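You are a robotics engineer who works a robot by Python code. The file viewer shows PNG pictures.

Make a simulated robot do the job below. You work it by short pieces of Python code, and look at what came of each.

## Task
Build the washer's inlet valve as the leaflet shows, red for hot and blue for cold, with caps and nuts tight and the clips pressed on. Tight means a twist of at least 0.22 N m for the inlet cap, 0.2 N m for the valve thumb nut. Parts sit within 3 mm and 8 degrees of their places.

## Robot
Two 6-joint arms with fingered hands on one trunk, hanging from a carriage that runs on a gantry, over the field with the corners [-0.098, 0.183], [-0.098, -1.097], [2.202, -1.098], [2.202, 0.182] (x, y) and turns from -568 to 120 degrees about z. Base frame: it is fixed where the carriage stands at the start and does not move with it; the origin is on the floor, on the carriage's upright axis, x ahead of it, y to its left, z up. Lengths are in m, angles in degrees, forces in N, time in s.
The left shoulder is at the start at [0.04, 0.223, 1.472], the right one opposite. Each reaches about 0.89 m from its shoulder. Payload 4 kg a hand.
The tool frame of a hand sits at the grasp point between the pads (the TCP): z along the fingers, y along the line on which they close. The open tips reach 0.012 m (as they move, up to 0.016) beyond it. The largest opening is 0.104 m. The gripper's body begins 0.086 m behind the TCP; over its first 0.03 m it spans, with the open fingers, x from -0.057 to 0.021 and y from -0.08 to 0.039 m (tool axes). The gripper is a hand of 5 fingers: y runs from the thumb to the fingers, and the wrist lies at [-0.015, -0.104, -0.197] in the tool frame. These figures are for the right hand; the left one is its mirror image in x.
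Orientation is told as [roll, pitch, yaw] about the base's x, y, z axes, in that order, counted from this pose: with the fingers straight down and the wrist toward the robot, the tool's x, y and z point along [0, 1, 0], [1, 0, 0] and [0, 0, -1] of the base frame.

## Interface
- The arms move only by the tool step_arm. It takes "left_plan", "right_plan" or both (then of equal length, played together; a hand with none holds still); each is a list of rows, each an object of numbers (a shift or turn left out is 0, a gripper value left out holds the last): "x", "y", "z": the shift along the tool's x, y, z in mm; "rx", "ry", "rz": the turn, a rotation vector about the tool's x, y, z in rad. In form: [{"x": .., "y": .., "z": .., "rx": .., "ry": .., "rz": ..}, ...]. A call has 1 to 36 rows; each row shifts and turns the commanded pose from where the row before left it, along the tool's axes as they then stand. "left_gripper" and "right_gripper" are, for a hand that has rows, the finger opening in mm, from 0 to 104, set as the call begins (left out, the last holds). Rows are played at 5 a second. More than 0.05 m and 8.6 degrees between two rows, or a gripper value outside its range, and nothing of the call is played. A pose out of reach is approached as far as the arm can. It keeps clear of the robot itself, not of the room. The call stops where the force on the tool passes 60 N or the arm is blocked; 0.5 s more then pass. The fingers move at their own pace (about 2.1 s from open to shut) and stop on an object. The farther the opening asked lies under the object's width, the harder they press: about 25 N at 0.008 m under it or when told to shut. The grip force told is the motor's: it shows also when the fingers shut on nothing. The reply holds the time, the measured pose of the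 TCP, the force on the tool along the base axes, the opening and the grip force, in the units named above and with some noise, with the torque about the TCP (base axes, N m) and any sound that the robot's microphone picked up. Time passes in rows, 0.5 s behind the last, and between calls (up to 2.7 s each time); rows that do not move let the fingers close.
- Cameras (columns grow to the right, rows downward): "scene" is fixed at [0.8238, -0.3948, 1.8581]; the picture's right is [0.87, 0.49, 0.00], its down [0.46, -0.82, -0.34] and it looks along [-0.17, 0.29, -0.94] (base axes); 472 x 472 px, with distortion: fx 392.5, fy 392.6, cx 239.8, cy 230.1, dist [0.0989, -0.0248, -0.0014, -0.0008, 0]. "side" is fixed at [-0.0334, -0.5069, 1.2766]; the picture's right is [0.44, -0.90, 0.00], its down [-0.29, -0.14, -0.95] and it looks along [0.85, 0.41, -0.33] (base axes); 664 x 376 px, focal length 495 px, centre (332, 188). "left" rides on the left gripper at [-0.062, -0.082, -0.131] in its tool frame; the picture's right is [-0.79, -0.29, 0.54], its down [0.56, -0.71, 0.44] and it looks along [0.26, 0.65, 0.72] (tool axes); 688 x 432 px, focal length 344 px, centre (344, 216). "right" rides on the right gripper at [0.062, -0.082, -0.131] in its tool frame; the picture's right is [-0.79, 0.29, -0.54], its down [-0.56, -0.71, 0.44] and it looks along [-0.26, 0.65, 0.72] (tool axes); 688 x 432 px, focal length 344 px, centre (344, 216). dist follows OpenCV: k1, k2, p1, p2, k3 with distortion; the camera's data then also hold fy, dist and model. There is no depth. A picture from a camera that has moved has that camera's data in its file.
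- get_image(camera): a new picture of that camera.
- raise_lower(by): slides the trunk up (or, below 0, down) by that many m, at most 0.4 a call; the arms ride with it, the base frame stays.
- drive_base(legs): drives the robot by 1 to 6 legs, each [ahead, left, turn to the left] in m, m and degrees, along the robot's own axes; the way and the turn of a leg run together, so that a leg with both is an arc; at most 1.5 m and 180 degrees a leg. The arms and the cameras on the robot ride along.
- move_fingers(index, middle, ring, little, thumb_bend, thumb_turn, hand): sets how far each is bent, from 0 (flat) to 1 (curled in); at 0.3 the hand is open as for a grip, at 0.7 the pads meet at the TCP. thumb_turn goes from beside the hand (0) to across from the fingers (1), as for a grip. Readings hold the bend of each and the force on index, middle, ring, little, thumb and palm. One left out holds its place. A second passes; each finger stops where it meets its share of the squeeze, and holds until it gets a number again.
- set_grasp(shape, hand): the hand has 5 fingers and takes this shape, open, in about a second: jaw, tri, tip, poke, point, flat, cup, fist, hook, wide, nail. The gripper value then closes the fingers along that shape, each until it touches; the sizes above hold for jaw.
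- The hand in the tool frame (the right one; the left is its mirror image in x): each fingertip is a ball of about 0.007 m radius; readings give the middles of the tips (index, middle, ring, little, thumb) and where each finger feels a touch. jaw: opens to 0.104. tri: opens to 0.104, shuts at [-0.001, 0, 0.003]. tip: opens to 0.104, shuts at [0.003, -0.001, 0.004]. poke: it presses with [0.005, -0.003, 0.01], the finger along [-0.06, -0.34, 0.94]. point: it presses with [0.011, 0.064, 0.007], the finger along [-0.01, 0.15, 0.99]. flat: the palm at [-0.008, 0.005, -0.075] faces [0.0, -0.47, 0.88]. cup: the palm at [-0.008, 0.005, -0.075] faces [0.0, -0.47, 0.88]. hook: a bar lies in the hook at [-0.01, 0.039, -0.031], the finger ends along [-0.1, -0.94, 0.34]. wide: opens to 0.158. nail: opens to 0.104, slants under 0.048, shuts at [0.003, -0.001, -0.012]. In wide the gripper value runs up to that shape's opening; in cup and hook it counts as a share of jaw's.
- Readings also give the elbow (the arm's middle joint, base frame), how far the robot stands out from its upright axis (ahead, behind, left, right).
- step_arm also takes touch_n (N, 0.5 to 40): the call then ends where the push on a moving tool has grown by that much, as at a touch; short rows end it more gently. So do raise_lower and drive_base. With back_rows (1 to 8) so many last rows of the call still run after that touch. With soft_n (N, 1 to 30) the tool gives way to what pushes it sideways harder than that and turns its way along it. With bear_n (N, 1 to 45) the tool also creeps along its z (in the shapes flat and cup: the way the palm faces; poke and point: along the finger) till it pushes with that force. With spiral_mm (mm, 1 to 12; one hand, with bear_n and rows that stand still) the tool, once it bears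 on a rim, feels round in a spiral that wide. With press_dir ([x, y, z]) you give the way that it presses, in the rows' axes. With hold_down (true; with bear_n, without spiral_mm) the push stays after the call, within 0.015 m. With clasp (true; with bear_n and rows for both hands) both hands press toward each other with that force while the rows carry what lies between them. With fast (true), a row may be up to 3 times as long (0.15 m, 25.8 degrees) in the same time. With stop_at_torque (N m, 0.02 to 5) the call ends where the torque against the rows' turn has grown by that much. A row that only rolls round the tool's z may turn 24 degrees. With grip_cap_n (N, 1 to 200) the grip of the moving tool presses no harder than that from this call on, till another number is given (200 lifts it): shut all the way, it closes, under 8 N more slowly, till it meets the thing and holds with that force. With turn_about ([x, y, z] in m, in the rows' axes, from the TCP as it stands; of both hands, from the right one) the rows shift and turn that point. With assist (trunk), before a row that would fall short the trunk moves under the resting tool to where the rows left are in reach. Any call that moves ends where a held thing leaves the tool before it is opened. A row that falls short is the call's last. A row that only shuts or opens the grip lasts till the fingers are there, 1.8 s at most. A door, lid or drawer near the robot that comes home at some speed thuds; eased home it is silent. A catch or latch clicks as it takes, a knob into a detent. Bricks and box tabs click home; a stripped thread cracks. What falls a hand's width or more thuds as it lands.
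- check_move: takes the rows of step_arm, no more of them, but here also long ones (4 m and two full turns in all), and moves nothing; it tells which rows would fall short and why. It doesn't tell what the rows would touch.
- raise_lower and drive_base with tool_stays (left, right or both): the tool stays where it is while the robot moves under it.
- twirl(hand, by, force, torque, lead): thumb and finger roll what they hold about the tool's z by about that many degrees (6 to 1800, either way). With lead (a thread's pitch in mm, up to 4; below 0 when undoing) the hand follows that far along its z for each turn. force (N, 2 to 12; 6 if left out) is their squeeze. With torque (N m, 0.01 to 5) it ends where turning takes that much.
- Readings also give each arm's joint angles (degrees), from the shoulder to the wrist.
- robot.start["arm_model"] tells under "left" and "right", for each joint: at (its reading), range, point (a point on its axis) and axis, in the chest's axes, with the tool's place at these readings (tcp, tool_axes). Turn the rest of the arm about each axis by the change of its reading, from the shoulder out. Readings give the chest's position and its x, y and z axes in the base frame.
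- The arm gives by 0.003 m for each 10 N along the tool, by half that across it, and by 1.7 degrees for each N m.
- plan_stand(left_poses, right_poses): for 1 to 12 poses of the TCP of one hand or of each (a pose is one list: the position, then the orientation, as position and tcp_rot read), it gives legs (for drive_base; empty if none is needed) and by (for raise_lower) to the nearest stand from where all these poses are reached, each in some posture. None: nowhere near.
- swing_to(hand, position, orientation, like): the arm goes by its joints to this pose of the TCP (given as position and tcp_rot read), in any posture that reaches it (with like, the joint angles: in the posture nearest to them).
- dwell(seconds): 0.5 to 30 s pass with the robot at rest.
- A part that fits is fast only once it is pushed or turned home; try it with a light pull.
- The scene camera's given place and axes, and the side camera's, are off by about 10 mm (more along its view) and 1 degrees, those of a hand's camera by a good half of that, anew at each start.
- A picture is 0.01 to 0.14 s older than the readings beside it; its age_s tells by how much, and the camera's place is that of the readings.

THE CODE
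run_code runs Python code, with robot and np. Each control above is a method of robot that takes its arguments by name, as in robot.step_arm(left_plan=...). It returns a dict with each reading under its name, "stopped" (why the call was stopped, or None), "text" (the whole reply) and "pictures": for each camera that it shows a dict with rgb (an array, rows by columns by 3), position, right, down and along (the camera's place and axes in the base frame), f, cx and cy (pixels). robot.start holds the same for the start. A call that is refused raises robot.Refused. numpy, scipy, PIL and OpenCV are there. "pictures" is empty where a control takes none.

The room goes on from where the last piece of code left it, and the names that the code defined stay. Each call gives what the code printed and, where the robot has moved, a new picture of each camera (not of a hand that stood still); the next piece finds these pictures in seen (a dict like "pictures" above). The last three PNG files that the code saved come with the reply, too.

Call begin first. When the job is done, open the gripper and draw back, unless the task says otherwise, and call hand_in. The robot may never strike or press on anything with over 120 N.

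Request:
begin()

```text
The code runs in /workdir/runs/start0.
t: 0.0
left_position: [0.6134, 0.206, 1.0915]
left_tcp_rot: [-0.1, 0.0, 0.0]
left_ft_force: [-0.2, 0.4, 0.1]
left_wrist_torque: [-0.05, -0.01, 0.03]
left_width: 0.1035
left_gripper_force: 0.1
left_shape: jaw
left_bend: [0.3, 0.3, 0.3, 0.3, 0.3, 0.98]
left_finger forces: [0.0, 0.0, 0.1, 0.0, 0.1, 0.0]
left_fingertips: [[-0.0104, 0.058, 0.0026], [0.0095, 0.0589, 0.0038], [0.0307, 0.0586, -0.0001], [0.0549, 0.0553, -0.018], [-0.0001, -0.0589, 0.0011]]
left_joint angles: [26.3, -10.0, 0.0, 89.4, -10.1, -78.7, 0.1]
left_elbow: [0.217, 0.1636, 1.1807]
right_position: [0.5179, -0.3639, 1.2213]
right_tcp_rot: [0.0, -0.1, 0.1]
right_ft_force: [0.3, 0.1, 0.2]
right_wrist_torque: [-0.01, 0.0, -0.01]
right_width: 0.1036
right_gripper_force: 0.0
right_shape: jaw
right_bend: [0.3, 0.3, 0.3, 0.3, 0.3, 0.98]
right_finger forces: [0.1, 0.1, 0.1, 0.1, 0.1, 0.0]
right_fingertips: [[0.0114, 0.0576, 0.0025], [-0.0094, 0.059, 0.0037], [-0.032, 0.0591, -0.0002], [-0.0548, 0.0554, -0.018], [-0.0003, -0.0594, 0.002]]
right_joint angles: [-38.3, 127.9, 0.0, 120.8, 29.2, -24.3, 101.8]
right_elbow: [0.1934, -0.4955, 1.6174]
trunk travel left (down, up): [-0.725, 0.075]
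robot x, y, heading: [0.0005, -0.0033, -0.1]
stands out: [0.689, 0.094, 0.287, 0.575]
chest position: [-0.0007, -0.0004, 1.4713]
chest axes: [[1.0, 0.0, 0.0], [0.0, 1.0, 0.0], [0.0, 0.0, 1.0]]
at 0 s; pictures: scene, right, left, side
```

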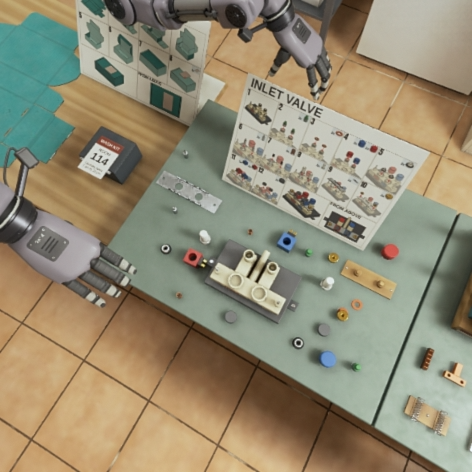

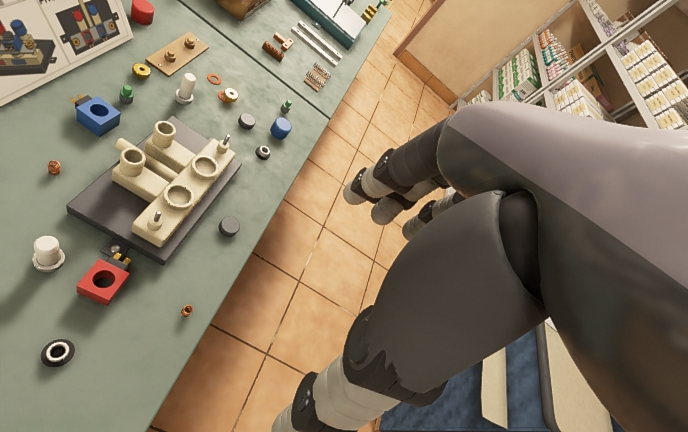

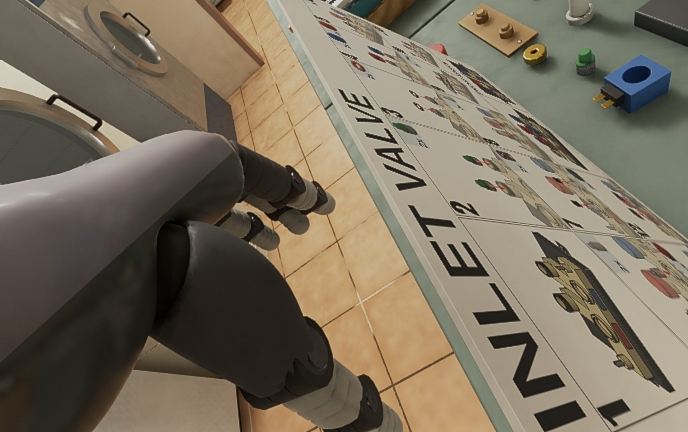

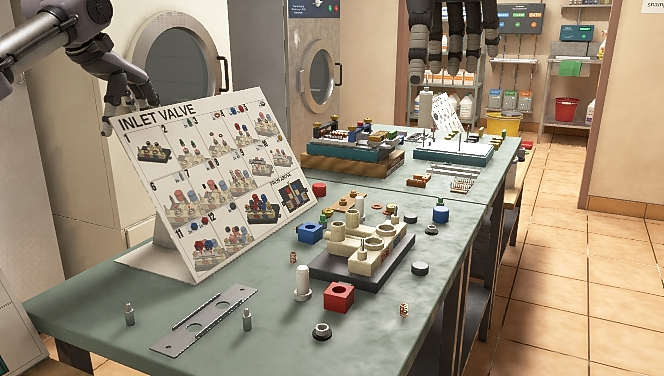

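```python
import json, cv2
from PIL import Image
for k,v in robot.start.items():
    if k not in('pictures','text'): print(k, v)
for k,p in robot.start['pictures'].items():
    print(k,{a:(b if a!='rgb' else b.shape) for a,b in p.items()})
def crop(p,box,s,name):
    im=p['rgb'] if isinstance(p,dict) else p
    x0,y0,x1,y1=box
    c=cv2.resize(im[y0:y1,x0:x1],None,fx=s,fy=s,interpolation=cv2.INTER_CUBIC)
    Image.fromarray(c).save(name)
crop(robot.start['pictures']['scene'],(140,60,440,390),4,'a.png')
crop(robot.start['pictures']['side'],(100,80,480,370),3,'b.png')
```

```text
stopped None
t 0.0
left_position [0.6134, 0.206, 1.0915]
left_tcp_rot [-0.1, 0.0, 0.0]
left_ft_force [-0.2, 0.4, 0.1]
left_wrist_torque [-0.05, -0.01, 0.03]
left_width 0.1035
left_gripper_force 0.1
left_shape jaw
left_bend [0.3, 0.3, 0.3, 0.3, 0.3, 0.98]
left_finger forces [0.0, 0.0, 0.1, 0.0, 0.1, 0.0]
left_fingertips [[-0.0104, 0.058, 0.0026], [0.0095, 0.0589, 0.0038], [0.0307, 0.0586, -0.0001], [0.0549, 0.0553, -0.018], [-0.0001, -0.0589, 0.0011]]
left_joint angles [26.3, -10.0, 0.0, 89.4, -10.1, -78.7, 0.1]
left_elbow [0.217, 0.1636, 1.1807]
right_position [0.5179, -0.3639, 1.2213]
right_tcp_rot [0.0, -0.1, 0.1]
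right_ft_force [0.3, 0.1, 0.2]
right_wrist_torque [-0.01, 0.0, -0.01]
right_width 0.1036
right_gripper_force 0.0
right_shape jaw
right_bend [0.3, 0.3, 0.3, 0.3, 0.3, 0.98]
right_finger forces [0.1, 0.1, 0.1, 0.1, 0.1, 0.0]
right_fingertips [[0.0114, 0.0576, 0.0025], [-0.0094, 0.059, 0.0037], [-0.032, 0.0591, -0.0002], [-0.0548, 0.0554, -0.018], [-0.0003, -0.0594, 0.002]]
right_joint angles [-38.3, 127.9, 0.0, 120.8, 29.2, -24.3, 101.8]
right_elbow [0.1934, -0.4955, 1.6174]
trunk travel left (down, up) [-0.725, 0.075]
robot x, y, heading [0.0005, -0.0033, -0.1]
stands out [0.689, 0.094, 0.287, 0.575]
chest position [-0.0007, -0.0004, 1.4713]
chest axes [[1.0, 0.0, 0.0], [0.0, 1.0, 0.0], [0.0, 0.0, 1.0]]
arm_model {'left': {'at': [26.26, -10.04, 0.0, 89.4, -10.07, -78.67, 0.12], 'range': [[-66.0, 170.0], [-23.0, 147.0], [0.0, 0.0], [2.0, 144.0], [-164.0, 164.0], [-115.0, 115.0], [-172.0, 172.0]], 'point': [[0.04, 0.1524, 0.0], [0.04, 0.223, 0.0], [0.085, 0.205, -0.0911], [0.2171, 0.163, -0.2905], [0.3191, 0.1575, -0.2745], [0.5085, 0.2197, -0.1834], [0.5416, 0.2197, -0.2274]], 'axis': [[0.0, -1.0, 0.0], [0.8968, 0.0, 0.4425], [0.0, 0.0, 0.0], [-0.0772, -0.9847, 0.1564], [-0.9013, 0.0018, -0.4332], [-0.0015, -1.0, -0.0012], [-0.6018, 0.0, 0.7986]], 'slides': [False, False, False, False, False, False, False], 'tcp': [0.6129, 0.2047, -0.3807], 'tool_axes': [[-0.0002, 1.0, -0.0001], [1.0, 0.0002, 0.0], [0.0, -0.0001, -1.0]]}, 'right': {'at': [-38.25, 127.86, 0.0, 120.75, 29.17, -24.35, 101.83], 'range': [[-66.0, 170.0], [-23.0, 147.0], [0.0, 0.0], [2.0, 144.0], [-164.0, 164.0], [-115.0, 115.0], [-172.0, 172.0]], 'point': [[0.04, -0.1523, 0.0], [0.04, -0.223, 0.0], [0.0792, -0.3045, 0.0498], [0.1945, -0.4947, 0.1471], [0.2641, -0.4753, 0.0731], [0.4139, -0.3777, -0.0535], [0.447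, -0.3777, -0.0975]], 'axis': [[0.0, -1.0, 0.0], [-0.7853, 0.0, 0.6192], [0.0, 0.0, 0.0], [0.4888, 0.6137, 0.62], [0.4806, 0.4037, -0.7785], [0.7817, 0.2051, 0.5889], [0.6017, 0.0002, -0.7987]], 'slides': [False, False, False, False, False, False, False], 'tcp': [0.5183, -0.3627, -0.2508], 'tool_axes': [[-0.0002, 1.0, 0.0], [1.0, 0.0002, -0.0002], [-0.0002, 0.0, -1.0]]}}
scene {'position': array([ 0.8238, -0.3948,  1.8581]), 'right': array([0.8703, 0.4926, 0.    ]), 'down': array([ 0.4638, -0.8194, -0.3368]), 'along': array([-0.1659,  0.2931, -0.9416]), 'f': 392.5, 'cx': 239.8, 'cy': 230.1, 'fy': 392.6, 'dist': array([ 0.0989, -0.0248, -0.0014, -0.0008,  0.    ]), 'model': 'radial', 'age_s': 0.019, 'rgb': (472, 472, 3)}
right {'position': array([ 0.4369, -0.3014,  1.3506]), 'right': array([ 0.2893, -0.7894,  0.5415]), 'down': array([-0.7065, -0.5578, -0.4357]), 'along': array([ 0.646 , -0.2565, -0.7189]), 'f': 343.7, 'cx': 344.0, 'cy': 216.0, 'age_s': 0.042, 'rgb': (432, 688, 3)}
left {'position': array([0.5313, 0.1421, 1.2212]), 'right': array([-0.2872, -0.7892, -0.5429]), 'down': array([-0.7064,  0.5573, -0.4364]), 'along': array([ 0.647 ,  0.2581, -0.7175]), 'f': 343.7, 'cx': 344.0, 'cy': 216.0, 'age_s': 0.03, 'rgb': (432, 688, 3)}
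side {'position': array([-0.0334, -0.5069,  1.2766]), 'right': array([ 0.4382, -0.8989,  0.    ]), 'down': array([-0.2933, -0.143 , -0.9453]), 'along': array([ 0.8497,  0.4142, -0.3263]), 'f': 495.1, 'cx': 332.0, 'cy': 188.0, 'age_s': 0.042, 'rgb': (376, 664, 3)}
at 0 s; pictures: a.png, b.png
```

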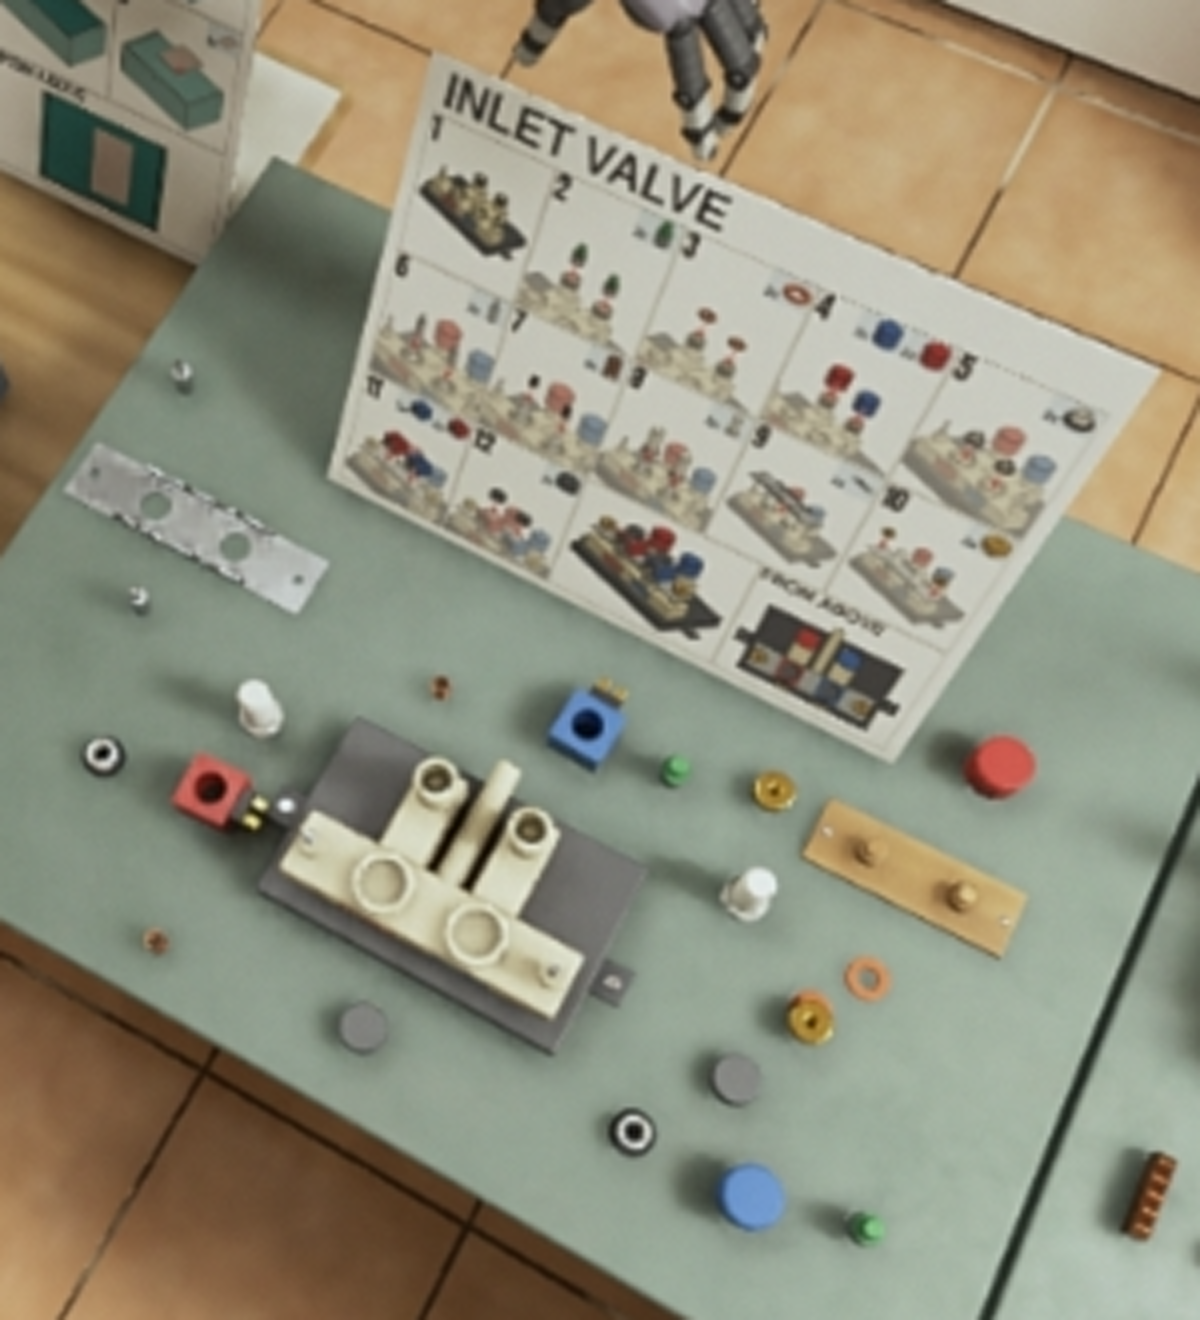

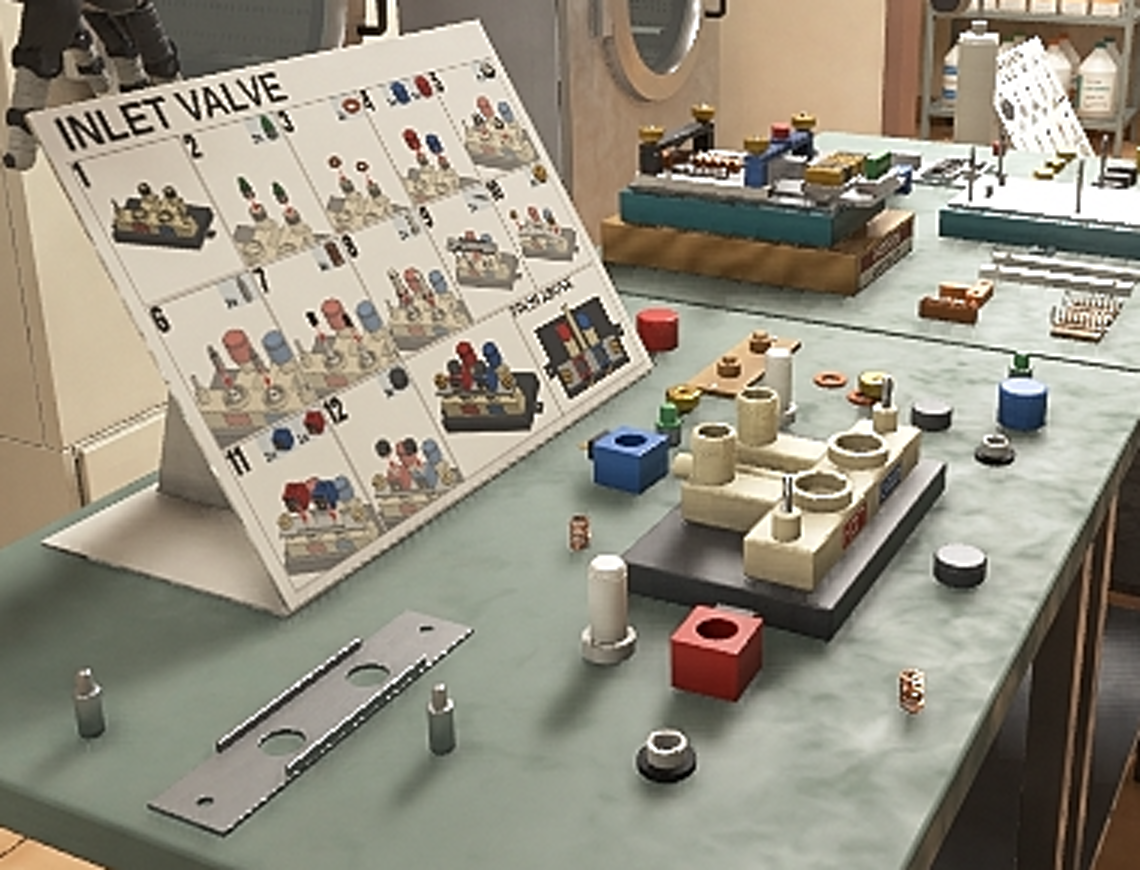

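```python
from scipy.spatial.transform import Rotation as Rot
np.set_printoptions(precision=4,suppress=True,linewidth=150)
R0=np.array([[0,1,0],[1,0,0],[0,0,-1.]]).T
def rpy2R(r): return Rot.from_euler('xyz',r,degrees=True).as_matrix()@R0
def R2rpy(R): return Rot.from_matrix(R@R0.T).as_euler('xyz',degrees=True)
def ray(p,u,v):
    if 'dist' in p:
        K=np.array([[p['f'],0,p['cx']],[0,p.get('fy',p['f']),p['cy']],[0,0,1]])
        x,y=cv2.undistortPoints(np.array([[[u,v]]],float),K,np.array(p['dist'],float))[0,0]
    else:
        x=(u-p['cx'])/p['f'];y=(v-p['cy'])/p['f']
    d=x*np.array(p['right'])+y*np.array(p['down'])+np.array(p['along'])
    return np.array(p['position'],float),d/np.linalg.norm(d)
def onz(p,u,v,z):
    o,d=ray(p,u,v);return o+d*(z-o[2])/d[2]
def proj(p,X):
    X=np.asarray(X,float)-p['position']
    x,y,z=X@p['right'],X@p['down'],X@p['along']
    x,y=x/z,y/z
    if 'dist' in p:
        k1,k2,p1,p2,k3=p['dist'];r2=x*x+y*y;f=1+k1*r2+k2*r2*r2+k3*r2**3
        x,y=x*f+2*p1*x*y+p2*(r2+2*x*x),y*f+p1*(r2+2*y*y)+2*p2*x*y
    return np.stack([p['cx']+p['f']*x,p['cy']+p.get('fy',p['f'])*y],-1)
def tri(obs):
    A=np.zeros((3,3));b=np.zeros(3);rs=[]
    for p,u,v in obs:
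        o,d=ray(p,u,v);M=np.eye(3)-np.outer(d,d);A+=M;b+=M@o;rs.append((o,M))
    X=np.linalg.solve(A,b)
    return X,[round(float(np.linalg.norm(M@(X-o)))*1000,1) for o,M in rs]
S=robot.start['pictures']
sc=lambda x,y:(S['scene'],140+x/4,60+y/4)
sd=lambda x,y:(S['side'],100+x/3,80+y/3)
print('red coil top',tri([sc(210,788),sd(716,628),(S['right'],103,279)]))
print('blue coil top',tri([sc(587,724),sd(631,440),(S['right'],98,109),(S['left'],636,74)]))
print('washer',tri([sc(867,978),sd(829,379),(S['right'],213,78)]))
print('diaphragm',tri([sc(102,753),sd(666,742),(S['right'],58,351)]))
print('plate hole',tri([sc(298,579),sd(426,628)]))
print('leaflet TL',tri([sc(432,54),sd(27,108)]))
print('leaflet TR',tri([sc(1161,372),sd(477,20)]))
print('leaflet BL',tri([sc(328,476),sd(290,612)]))
print('leaflet BR',tri([sc(892,763),sd(652,368)]))
print('stud L',tri([sc(306,835),sd(788,478),(S['right'],158,213)]))
print('stud R',tri([sc(552,968),sd(887,378),(S['right'],228,136)]))
```

```text
red coil top (array([ 0.5739, -0.2187,  0.8741]), [8.2, 5.3, 10.4])
blue coil top (array([ 0.7656, -0.0667,  0.8821]), [12.2, 2.8, 8.9, 8.0])
washer (array([ 1.0007, -0.1153,  0.8455]), [7.3, 6.5, 8.8])
diaphragm (array([ 0.4942, -0.2308,  0.8592]), [9.3, 4.6, 11.1])
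plate hole (array([ 0.5493, -0.0535,  0.8504]), [3.0, 3.0])
leaflet TL (array([0.5258, 0.17  , 1.1252]), [1.0, 1.0])
leaflet TR (array([0.9577, 0.1732, 1.1228]), [4.4, 4.4])
leaflet BL (array([0.5281, 0.0245, 0.8519]), [3.4, 3.4])
leaflet BR (array([0.9608, 0.0229, 0.8522]), [5.3, 5.3])
stud L (array([ 0.6549, -0.2242,  0.9261]), [6.5, 5.3, 8.8])
stud R (array([ 0.8241, -0.223 ,  0.9264]), [6.3, 5.0, 7.8])
at 0 s; pictures: none, as the robot has not moved
```

```python
import time
st=dict(robot.start)
def upd(r):
    for k,v in r.items():
        if k!='pictures': st[k]=v
    return r
def pose(h): return np.array(st[h+'_position'],float),rpy2R(st[h+'_tcp_rot'])
def mkrows(p0,R0_,p1,R1,step=0.04,astep=8,n=None):
    rv=Rot.from_matrix(R0_.T@R1).as_rotvec()
    if n is None: n=int(max(1,np.ceil(np.linalg.norm(p1-p0)/step),np.ceil(np.degrees(np.linalg.norm(rv))/astep)))
    rows=[];R=R0_.copy();d=(p1-p0)/n
    for i in range(n):
        s=R.T@d*1000
        rows.append(dict(x=float(s[0]),y=float(s[1]),z=float(s[2]),rx=float(rv[0]/n),ry=float(rv[1]/n),rz=float(rv[2]/n)))
        R=R@Rot.from_rotvec(rv/n).as_matrix()
    return rows
def brief(h):
    print(h,'t',st['t'],'p',st[h+'_position'],'r',st[h+'_tcp_rot'],'F',st[h+'_ft_force'],'T',st[h+'_wrist_torque'],'w',st[h+'_width'],'g',st[h+'_gripper_force'],'ff',st[h+'_finger forces'],'stop',st['stopped'])
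def step(h,rows,grip=None,**kw):
    a={h+'_plan':rows}
    if grip is not None: a[h+'_gripper']=grip
    return upd(robot.step_arm(**a,**kw))
def move(h,p=None,r=None,grip=None,stp=0.04,astep=8,hold=0,quiet=False,**kw):
    p0,Ra=pose(h)
    p1=p0 if p is None else np.array(p,float)
    R1=Ra if r is None else (np.array(r) if np.ndim(r)==2 else rpy2R(r))
    rows=mkrows(p0,Ra,p1,R1,stp,astep)+[{'x':0}]*hold
    while rows:
        res=step(h,rows[:36],grip,**kw);rows=rows[36:]
        if res['stopped']: break
    if not quiet: brief(h)
    return res
r=move('left',[0.56,0.22,1.30])
print(r['text'])
```

```text
left t 1.7 p [0.5603, 0.2198, 1.2997] r [-0.1, -0.1, 0.0] F [0.1, 0.2, -0.6] T [0.04, -0.02, 0.01] w 0.1038 g 0.0 ff [0.0, 0.0, 0.0, 0.1, 0.1, 0.0] stop None
t: 1.7
left_position: [0.5603, 0.2198, 1.2997]
left_tcp_rot: [-0.1, -0.1, 0.0]
left_ft_force: [0.1, 0.2, -0.6]
left_wrist_torque: [0.04, -0.02, 0.01]
left_width: 0.1038
left_gripper_force: 0.0
left_shape: jaw
left_bend: [0.3, 0.3, 0.3, 0.3, 0.3, 0.98]
left_finger forces: [0.0, 0.0, 0.0, 0.1, 0.1, 0.0]
left_fingertips: [[-0.0104, 0.058, 0.0026], [0.0095, 0.0589, 0.0038], [0.0307, 0.0586, -0.0001], [0.0549, 0.0553, -0.018], [-0.0001, -0.0589, 0.0011]]
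left_joint angles: [41.9, -11.2, 0.0, 110.5, -12.4, -115.0, -4.3]
left_elbow: [0.2876, 0.1542, 1.2418]
right_position: [0.5178, -0.3639, 1.2211]
right_tcp_rot: [0.0, -0.1, 0.1]
right_ft_force: [-0.2, -0.4, 1.2]
right_wrist_torque: [0.02, -0.02, 0.02]
right_width: 0.1036
right_gripper_force: 0.0
right_shape: jaw
right_bend: [0.3, 0.3, 0.3, 0.3, 0.3, 0.98]
right_finger forces: [0.0, 0.0, 0.0, 0.0, 0.0, 0.0]
right_fingertips: [[0.0114, 0.0576, 0.0025], [-0.0094, 0.059, 0.0037], [-0.032, 0.0591, -0.0002], [-0.0548, 0.0554, -0.018], [-0.0003, -0.0594, 0.002]]
right_joint angles: [-38.3, 127.8, 0.0, 120.7, 29.2, -24.3, 101.8]
right_elbow: [0.1944, -0.4977, 1.6178]
left joints allow a turn about the tool's z of: [0.0, -30.0]
trunk travel left (down, up): [-0.725, 0.075]
robot x, y, heading: [0.0005, -0.0033, -0.1]
stands out: [0.636, 0.094, 0.288, 0.575]
chest position: [-0.0008, -0.0004, 1.4712]
chest axes: [[1.0, 0.0, -0.0001], [0.0, 1.0, 0.0], [0.0001, 0.0, 1.0]]
at 2 s; pictures: scene, left, side
```

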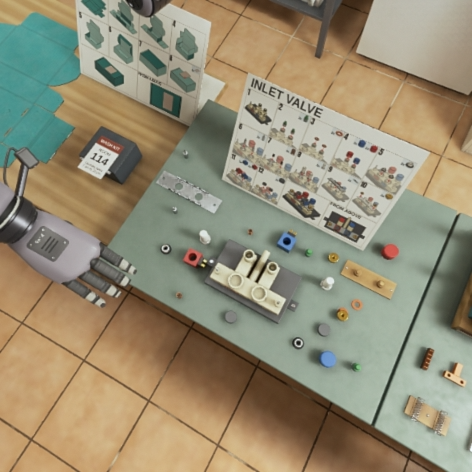

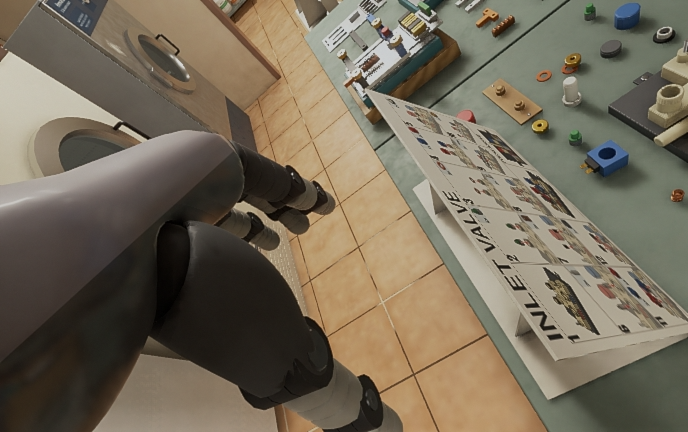

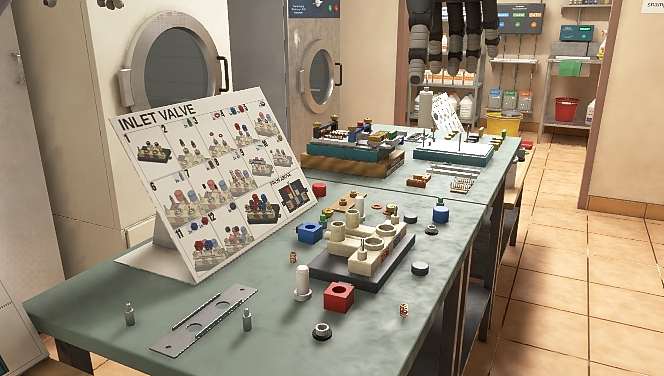

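```python
r=upd(robot.drive_base(legs=[[0.3,0,0],[0.15,-0.7,0],[0,0,90]]))
print(r['text'])
```

```text
t: 11.0
left_position: [0.2349, -0.137, 1.2998]
left_tcp_rot: [-0.2, 0.1, 89.6]
left_ft_force: [-0.6, -0.3, 0.9]
left_wrist_torque: [0.0, -0.02, -0.02]
left_width: 0.1038
left_gripper_force: 0.0
left_shape: jaw
left_bend: [0.3, 0.3, 0.3, 0.3, 0.3, 0.98]
left_finger forces: [0.0, 0.0, 0.1, 0.0, 0.1, 0.0]
left_fingertips: [[-0.0104, 0.058, 0.0026], [0.0095, 0.0589, 0.0038], [0.0307, 0.0586, -0.0001], [0.0549, 0.0553, -0.018], [-0.0001, -0.0589, 0.0011]]
left_joint angles: [42.0, -11.2, 0.0, 110.5, -12.3, -115.0, -4.2]
left_elbow: [0.296, -0.4109, 1.2409]
right_position: [0.816, -0.1825, 1.2212]
right_tcp_rot: [-0.1, 0.1, 89.7]
right_ft_force: [0.0, -0.3, 0.1]
right_wrist_torque: [0.0, 0.0, 0.02]
right_width: 0.1037
right_gripper_force: 0.2
right_shape: jaw
right_bend: [0.3, 0.3, 0.3, 0.3, 0.3, 0.98]
right_finger forces: [0.1, 0.0, 0.0, 0.0, 0.0, 0.0]
right_fingertips: [[0.0114, 0.0576, 0.0025], [-0.0094, 0.059, 0.0037], [-0.032, 0.0591, -0.0002], [-0.0548, 0.0554, -0.018], [-0.0003, -0.0594, 0.002]]
right_joint angles: [-38.3, 127.9, 0.0, 120.8, 29.2, -24.4, 101.8]
right_elbow: [0.9459, -0.508, 1.6189]
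trunk travel left (down, up): [-0.725, 0.075]
robot x, y, heading: [0.4537, -0.6978, 89.6]
stands out: [0.636, 0.094, 0.288, 0.575]
chest position: [0.4508, -0.6982, 1.4727]
chest axes: [[0.0057, 1.0, 0.0], [-1.0, 0.0057, 0.0], [0.0, 0.0, 1.0]]
at 11 s; pictures: scene, right, left, side
```

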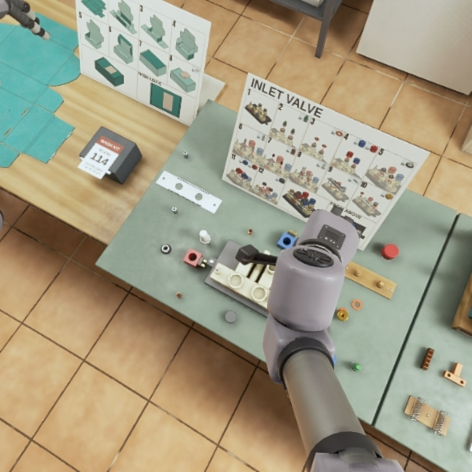

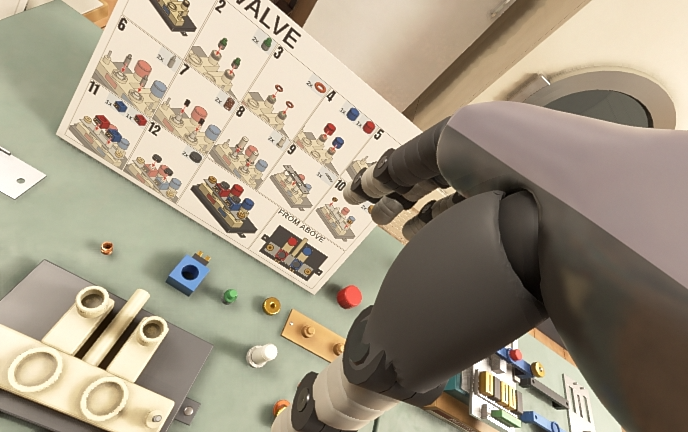

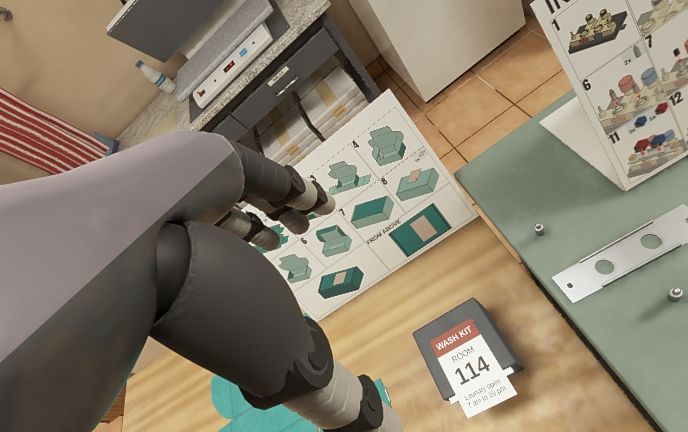

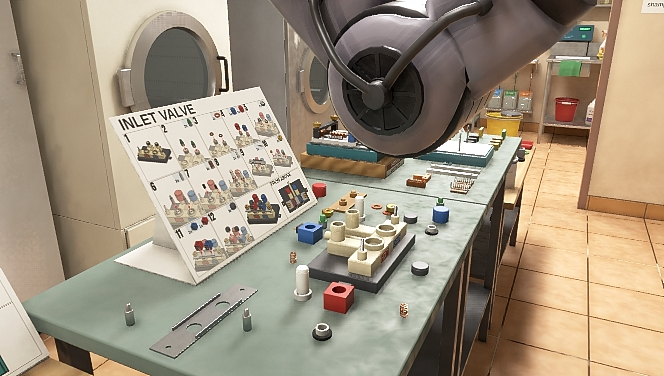

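```python
AM=robot.start['arm_model']
def fk(h,q,full=False):
    m=AM[h];R=np.eye(3);t=np.zeros(3);pts=[];axs=[]
    for i in range(7):
        a=np.array(m['axis'][i],float);P=np.array(m['point'][i],float)
        pts.append(R@P+t);axs.append(R@a)
        if np.linalg.norm(a)<.5: continue
        a/=np.linalg.norm(a)
        Ri=Rot.from_rotvec(a*np.radians(q[i]-m['at'][i])).as_matrix()
        t=t+R@(P-Ri@P);R=R@Ri
    p=R@np.array(m['tcp'])+t;Rt=R@np.array(m['tool_axes']).T
    return (p,Rt,np.array(pts),np.array(axs)) if full else (p,Rt)
def chest(): return np.array(st['chest position'],float),np.array(st['chest axes'],float).T
def ik(h,p,R,q0,ch=None,it=60):
    c,C=chest() if ch is None else ch
    p=C.T@(np.array(p)-c);R=C.T@R
    q=np.array(q0,float);rg=np.array(AM[h]['range'])
    for k in range(it):
        pp,RR,pts,axs=fk(h,q,True)
        e=np.r_[p-pp,0.3*Rot.from_matrix(R@RR.T).as_rotvec()]
        if np.linalg.norm(e)<1e-4:break
        J=np.vstack([np.cross(axs,pp-pts).T,0.3*axs.T])
        dq=np.degrees(J.T@np.linalg.solve(J@J.T+1e-4*np.eye(6),e))
        dq*=min(1,25/np.abs(dq).max())
        q=np.clip(q+dq,rg[:,0],rg[:,1])
    return q,float(np.linalg.norm(e))
def margin(h,q):
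    rg=np.array(AM[h]['range']);m=np.minimum(q-rg[:,0],rg[:,1]-q);m[2]=99;return m.min()
def allik(h,p,R,ch=None,n=25):
    rg=np.array(AM[h]['range']);out=[];rs=np.random.RandomState(0)
    for i in range(n):
        q,e=ik(h,p,R,rs.uniform(rg[:,0],rg[:,1]),ch)
        if e<1e-3 and not any(np.abs(q-o).max()<2 for o in out): out.append(q)
    return out
for h in('left','right'):
    c,C=chest();p,R=fk(h,st[h+'_joint angles']);print(c+C@p,R2rpy(C@R),st[h+'_position'])
# camera extrinsics in tool frame
CAM={}
for h in('left','right'):
    p0=np.array(robot.start[h+'_position']);R=rpy2R(robot.start[h+'_tcp_rot']);P=S[h]
    CAM[h]=(R.T@(P['position']-p0),R.T@np.array([P['right'],P['down'],P['along']]).T)
    print(CAM[h])
def rectify(P,O,U,V,w,hh,ppm):
    a,b=np.meshgrid(np.arange(int(w*ppm))/ppm,np.arange(int(hh*ppm))/ppm)
    X=np.array(O)+a[...,None]*np.array(U)+b[...,None]*np.array(V)
    uv=proj(P,X).astype(np.float32)
    return cv2.remap(P['rgb'],uv[...,0],uv[...,1],cv2.INTER_CUBIC)
LTL=np.array([0.526,0.171,1.124]);LU=np.array([1,0,0.]);LV=np.array([0,0.024-0.171,0.852-1.124]);LH=np.linalg.norm(LV);LV/=LH
Image.fromarray(rectify(seen['right'],LTL-0.01*LU-0.01*LV,LU,LV,0.46,LH+0.03,3000)).save('a.png')
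for q in allik('right',[0.74,-0.22,0.95],rpy2R([0,0,90])): print(q)
```

```text
[ 0.2351 -0.1371  1.3011] [-0.0807 -0.0821 89.7269] [0.2349, -0.137, 1.2998]
[ 0.8163 -0.1824  1.2214] [-0.0497  0.094  89.7118] [0.816, -0.1825, 1.2212]
(array([-0.0641, -0.0821, -0.1296]), array([[-0.7883,  0.5581,  0.2594],
       [-0.2872, -0.7064,  0.647 ],
       [ 0.5443,  0.4354,  0.717 ]]))
(array([ 0.0626, -0.0807, -0.1294]), array([[-0.7899, -0.5566, -0.2576],
       [ 0.2889, -0.7082,  0.6443],
       [-0.541 ,  0.4345,  0.72  ]]))
[ -0.8416   2.9482   0.      99.8701   2.8614 -62.0069   0.2045]
at 11 s; pictures: a.png
```

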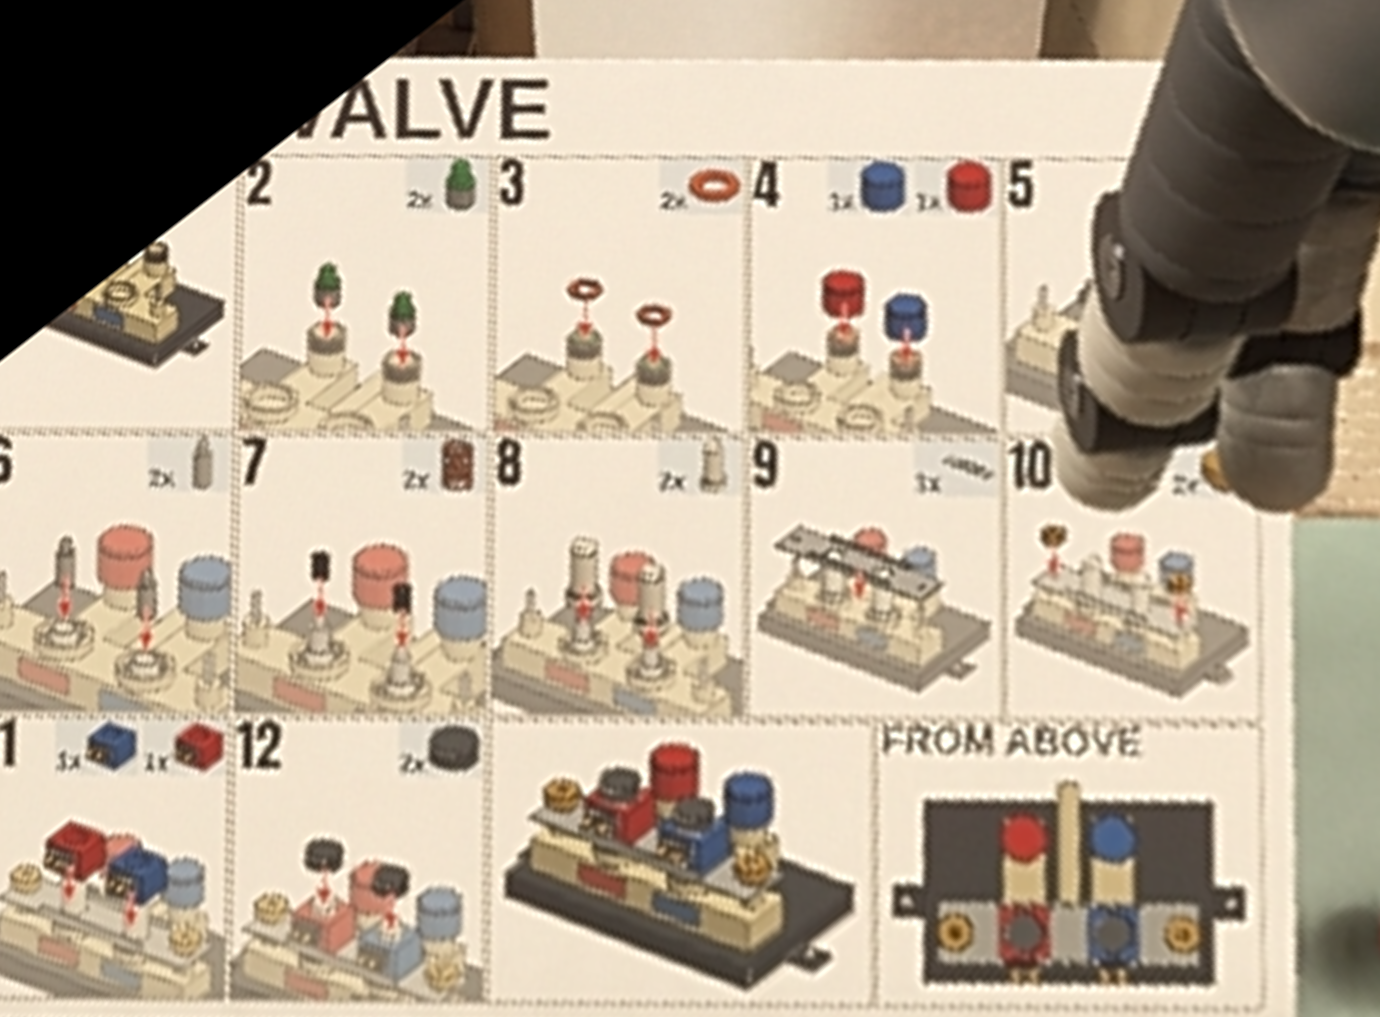

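```python
for q in allik('right',[0.74,-0.2,1.15],rpy2R([0,0,90])): print(q)
r=upd(robot.swing_to(hand='right',position=[0.74,-0.2,1.15],orientation=[0,0,90],like=[10,3,0,115,3,-90,0]))
brief('right');print(st['right_joint angles'])
```

```text
[ 14.3977   4.4594   0.     120.9513   4.3558 -98.2533   2.0885]
[  14.5699   34.2158    0.      113.5096 -148.4605   87.3677 -167.2951]
[-53.3696 143.278    0.     119.8603  -0.7751 -30.0469 143.6872]
right t 15.4 p [0.7412, -0.2003, 1.1516] r [0.1, 0.0, 90.0] F [-0.5, 0.3, -0.3] T [0.0, -0.02, 0.01] w 0.1037 g 0.1 ff [0.0, 0.1, 0.0, 0.1, 0.0, 0.0] stop None
[14.6, 4.7, 0.0, 121.1, 4.7, -98.7, 2.3]
at 15 s; pictures: scene, right, side
```

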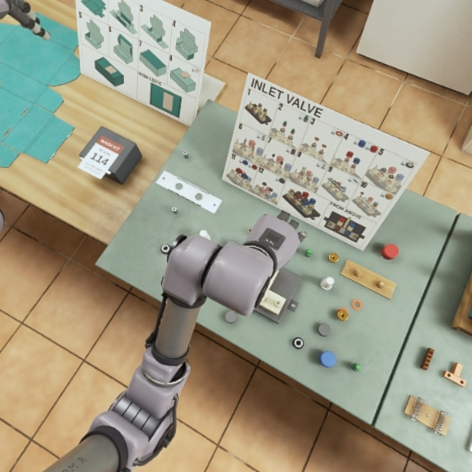

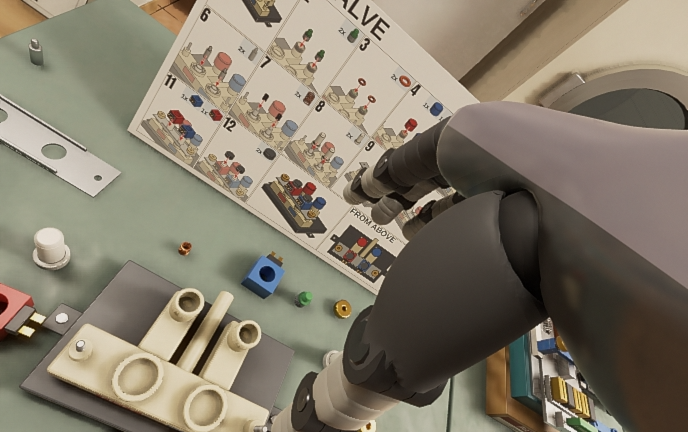

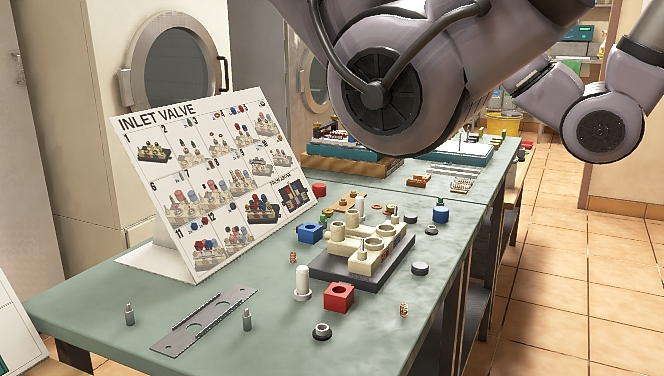

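```python
LOG=[]
def snap(cam='right',tag=''):
    r=robot.get_image(camera=cam);upd(r)
    P=r['pictures'][cam];P['tag']=tag;P['cam']=cam;LOG.append(P);return P
lf=[]
for x in(0.70,0.85,0.98):
    move('right',[x,-0.025,1.01],[0,0,90],hold=2)
    lf.append(snap('right','leaf'))
print(lf[0].keys())
for i,P in enumerate(lf):
    x0=[0,0.13,0.24][i]
    Image.fromarray(rectify(P,LTL+(x0-0.005)*LU+0.03*LV,LU,LV,0.22,LH-0.02,4500)).save('abc'[i]+'.png')
```

```text
right t 17.1 p [0.6995, -0.0263, 1.0092] r [0.2, 0.1, 90.0] F [-0.1, -0.2, 1.1] T [-0.01, 0.01, 0.0] w 0.1037 g 0.1 ff [0.1, 0.0, 0.0, 0.1, 0.1, 0.1] stop None
right t 18.4 p [0.851, -0.0243, 1.0086] r [-0.2, -0.2, 90.0] F [-0.6, 0.1, 0.1] T [-0.01, 0.01, -0.02] w 0.1038 g 0.0 ff [0.1, 0.1, 0.1, 0.1, 0.0, 0.0] stop None
right t 19.9 p [0.9594, -0.0257, 1.0121] r [-0.3, 0.2, 90.0] F [-1.3, -0.2, 0.8] T [-0.01, 0.0, -0.03] w 0.1038 g 0.0 ff [0.0, 0.0, 0.0, 0.1, 0.0, 0.1] stop None
dict_keys(['position', 'right', 'down', 'along', 'f', 'cx', 'cy', 'age_s', 'rgb', 'tag', 'cam'])
at 20 s; pictures: scene, right, side, a.png, b.png, c.png
```

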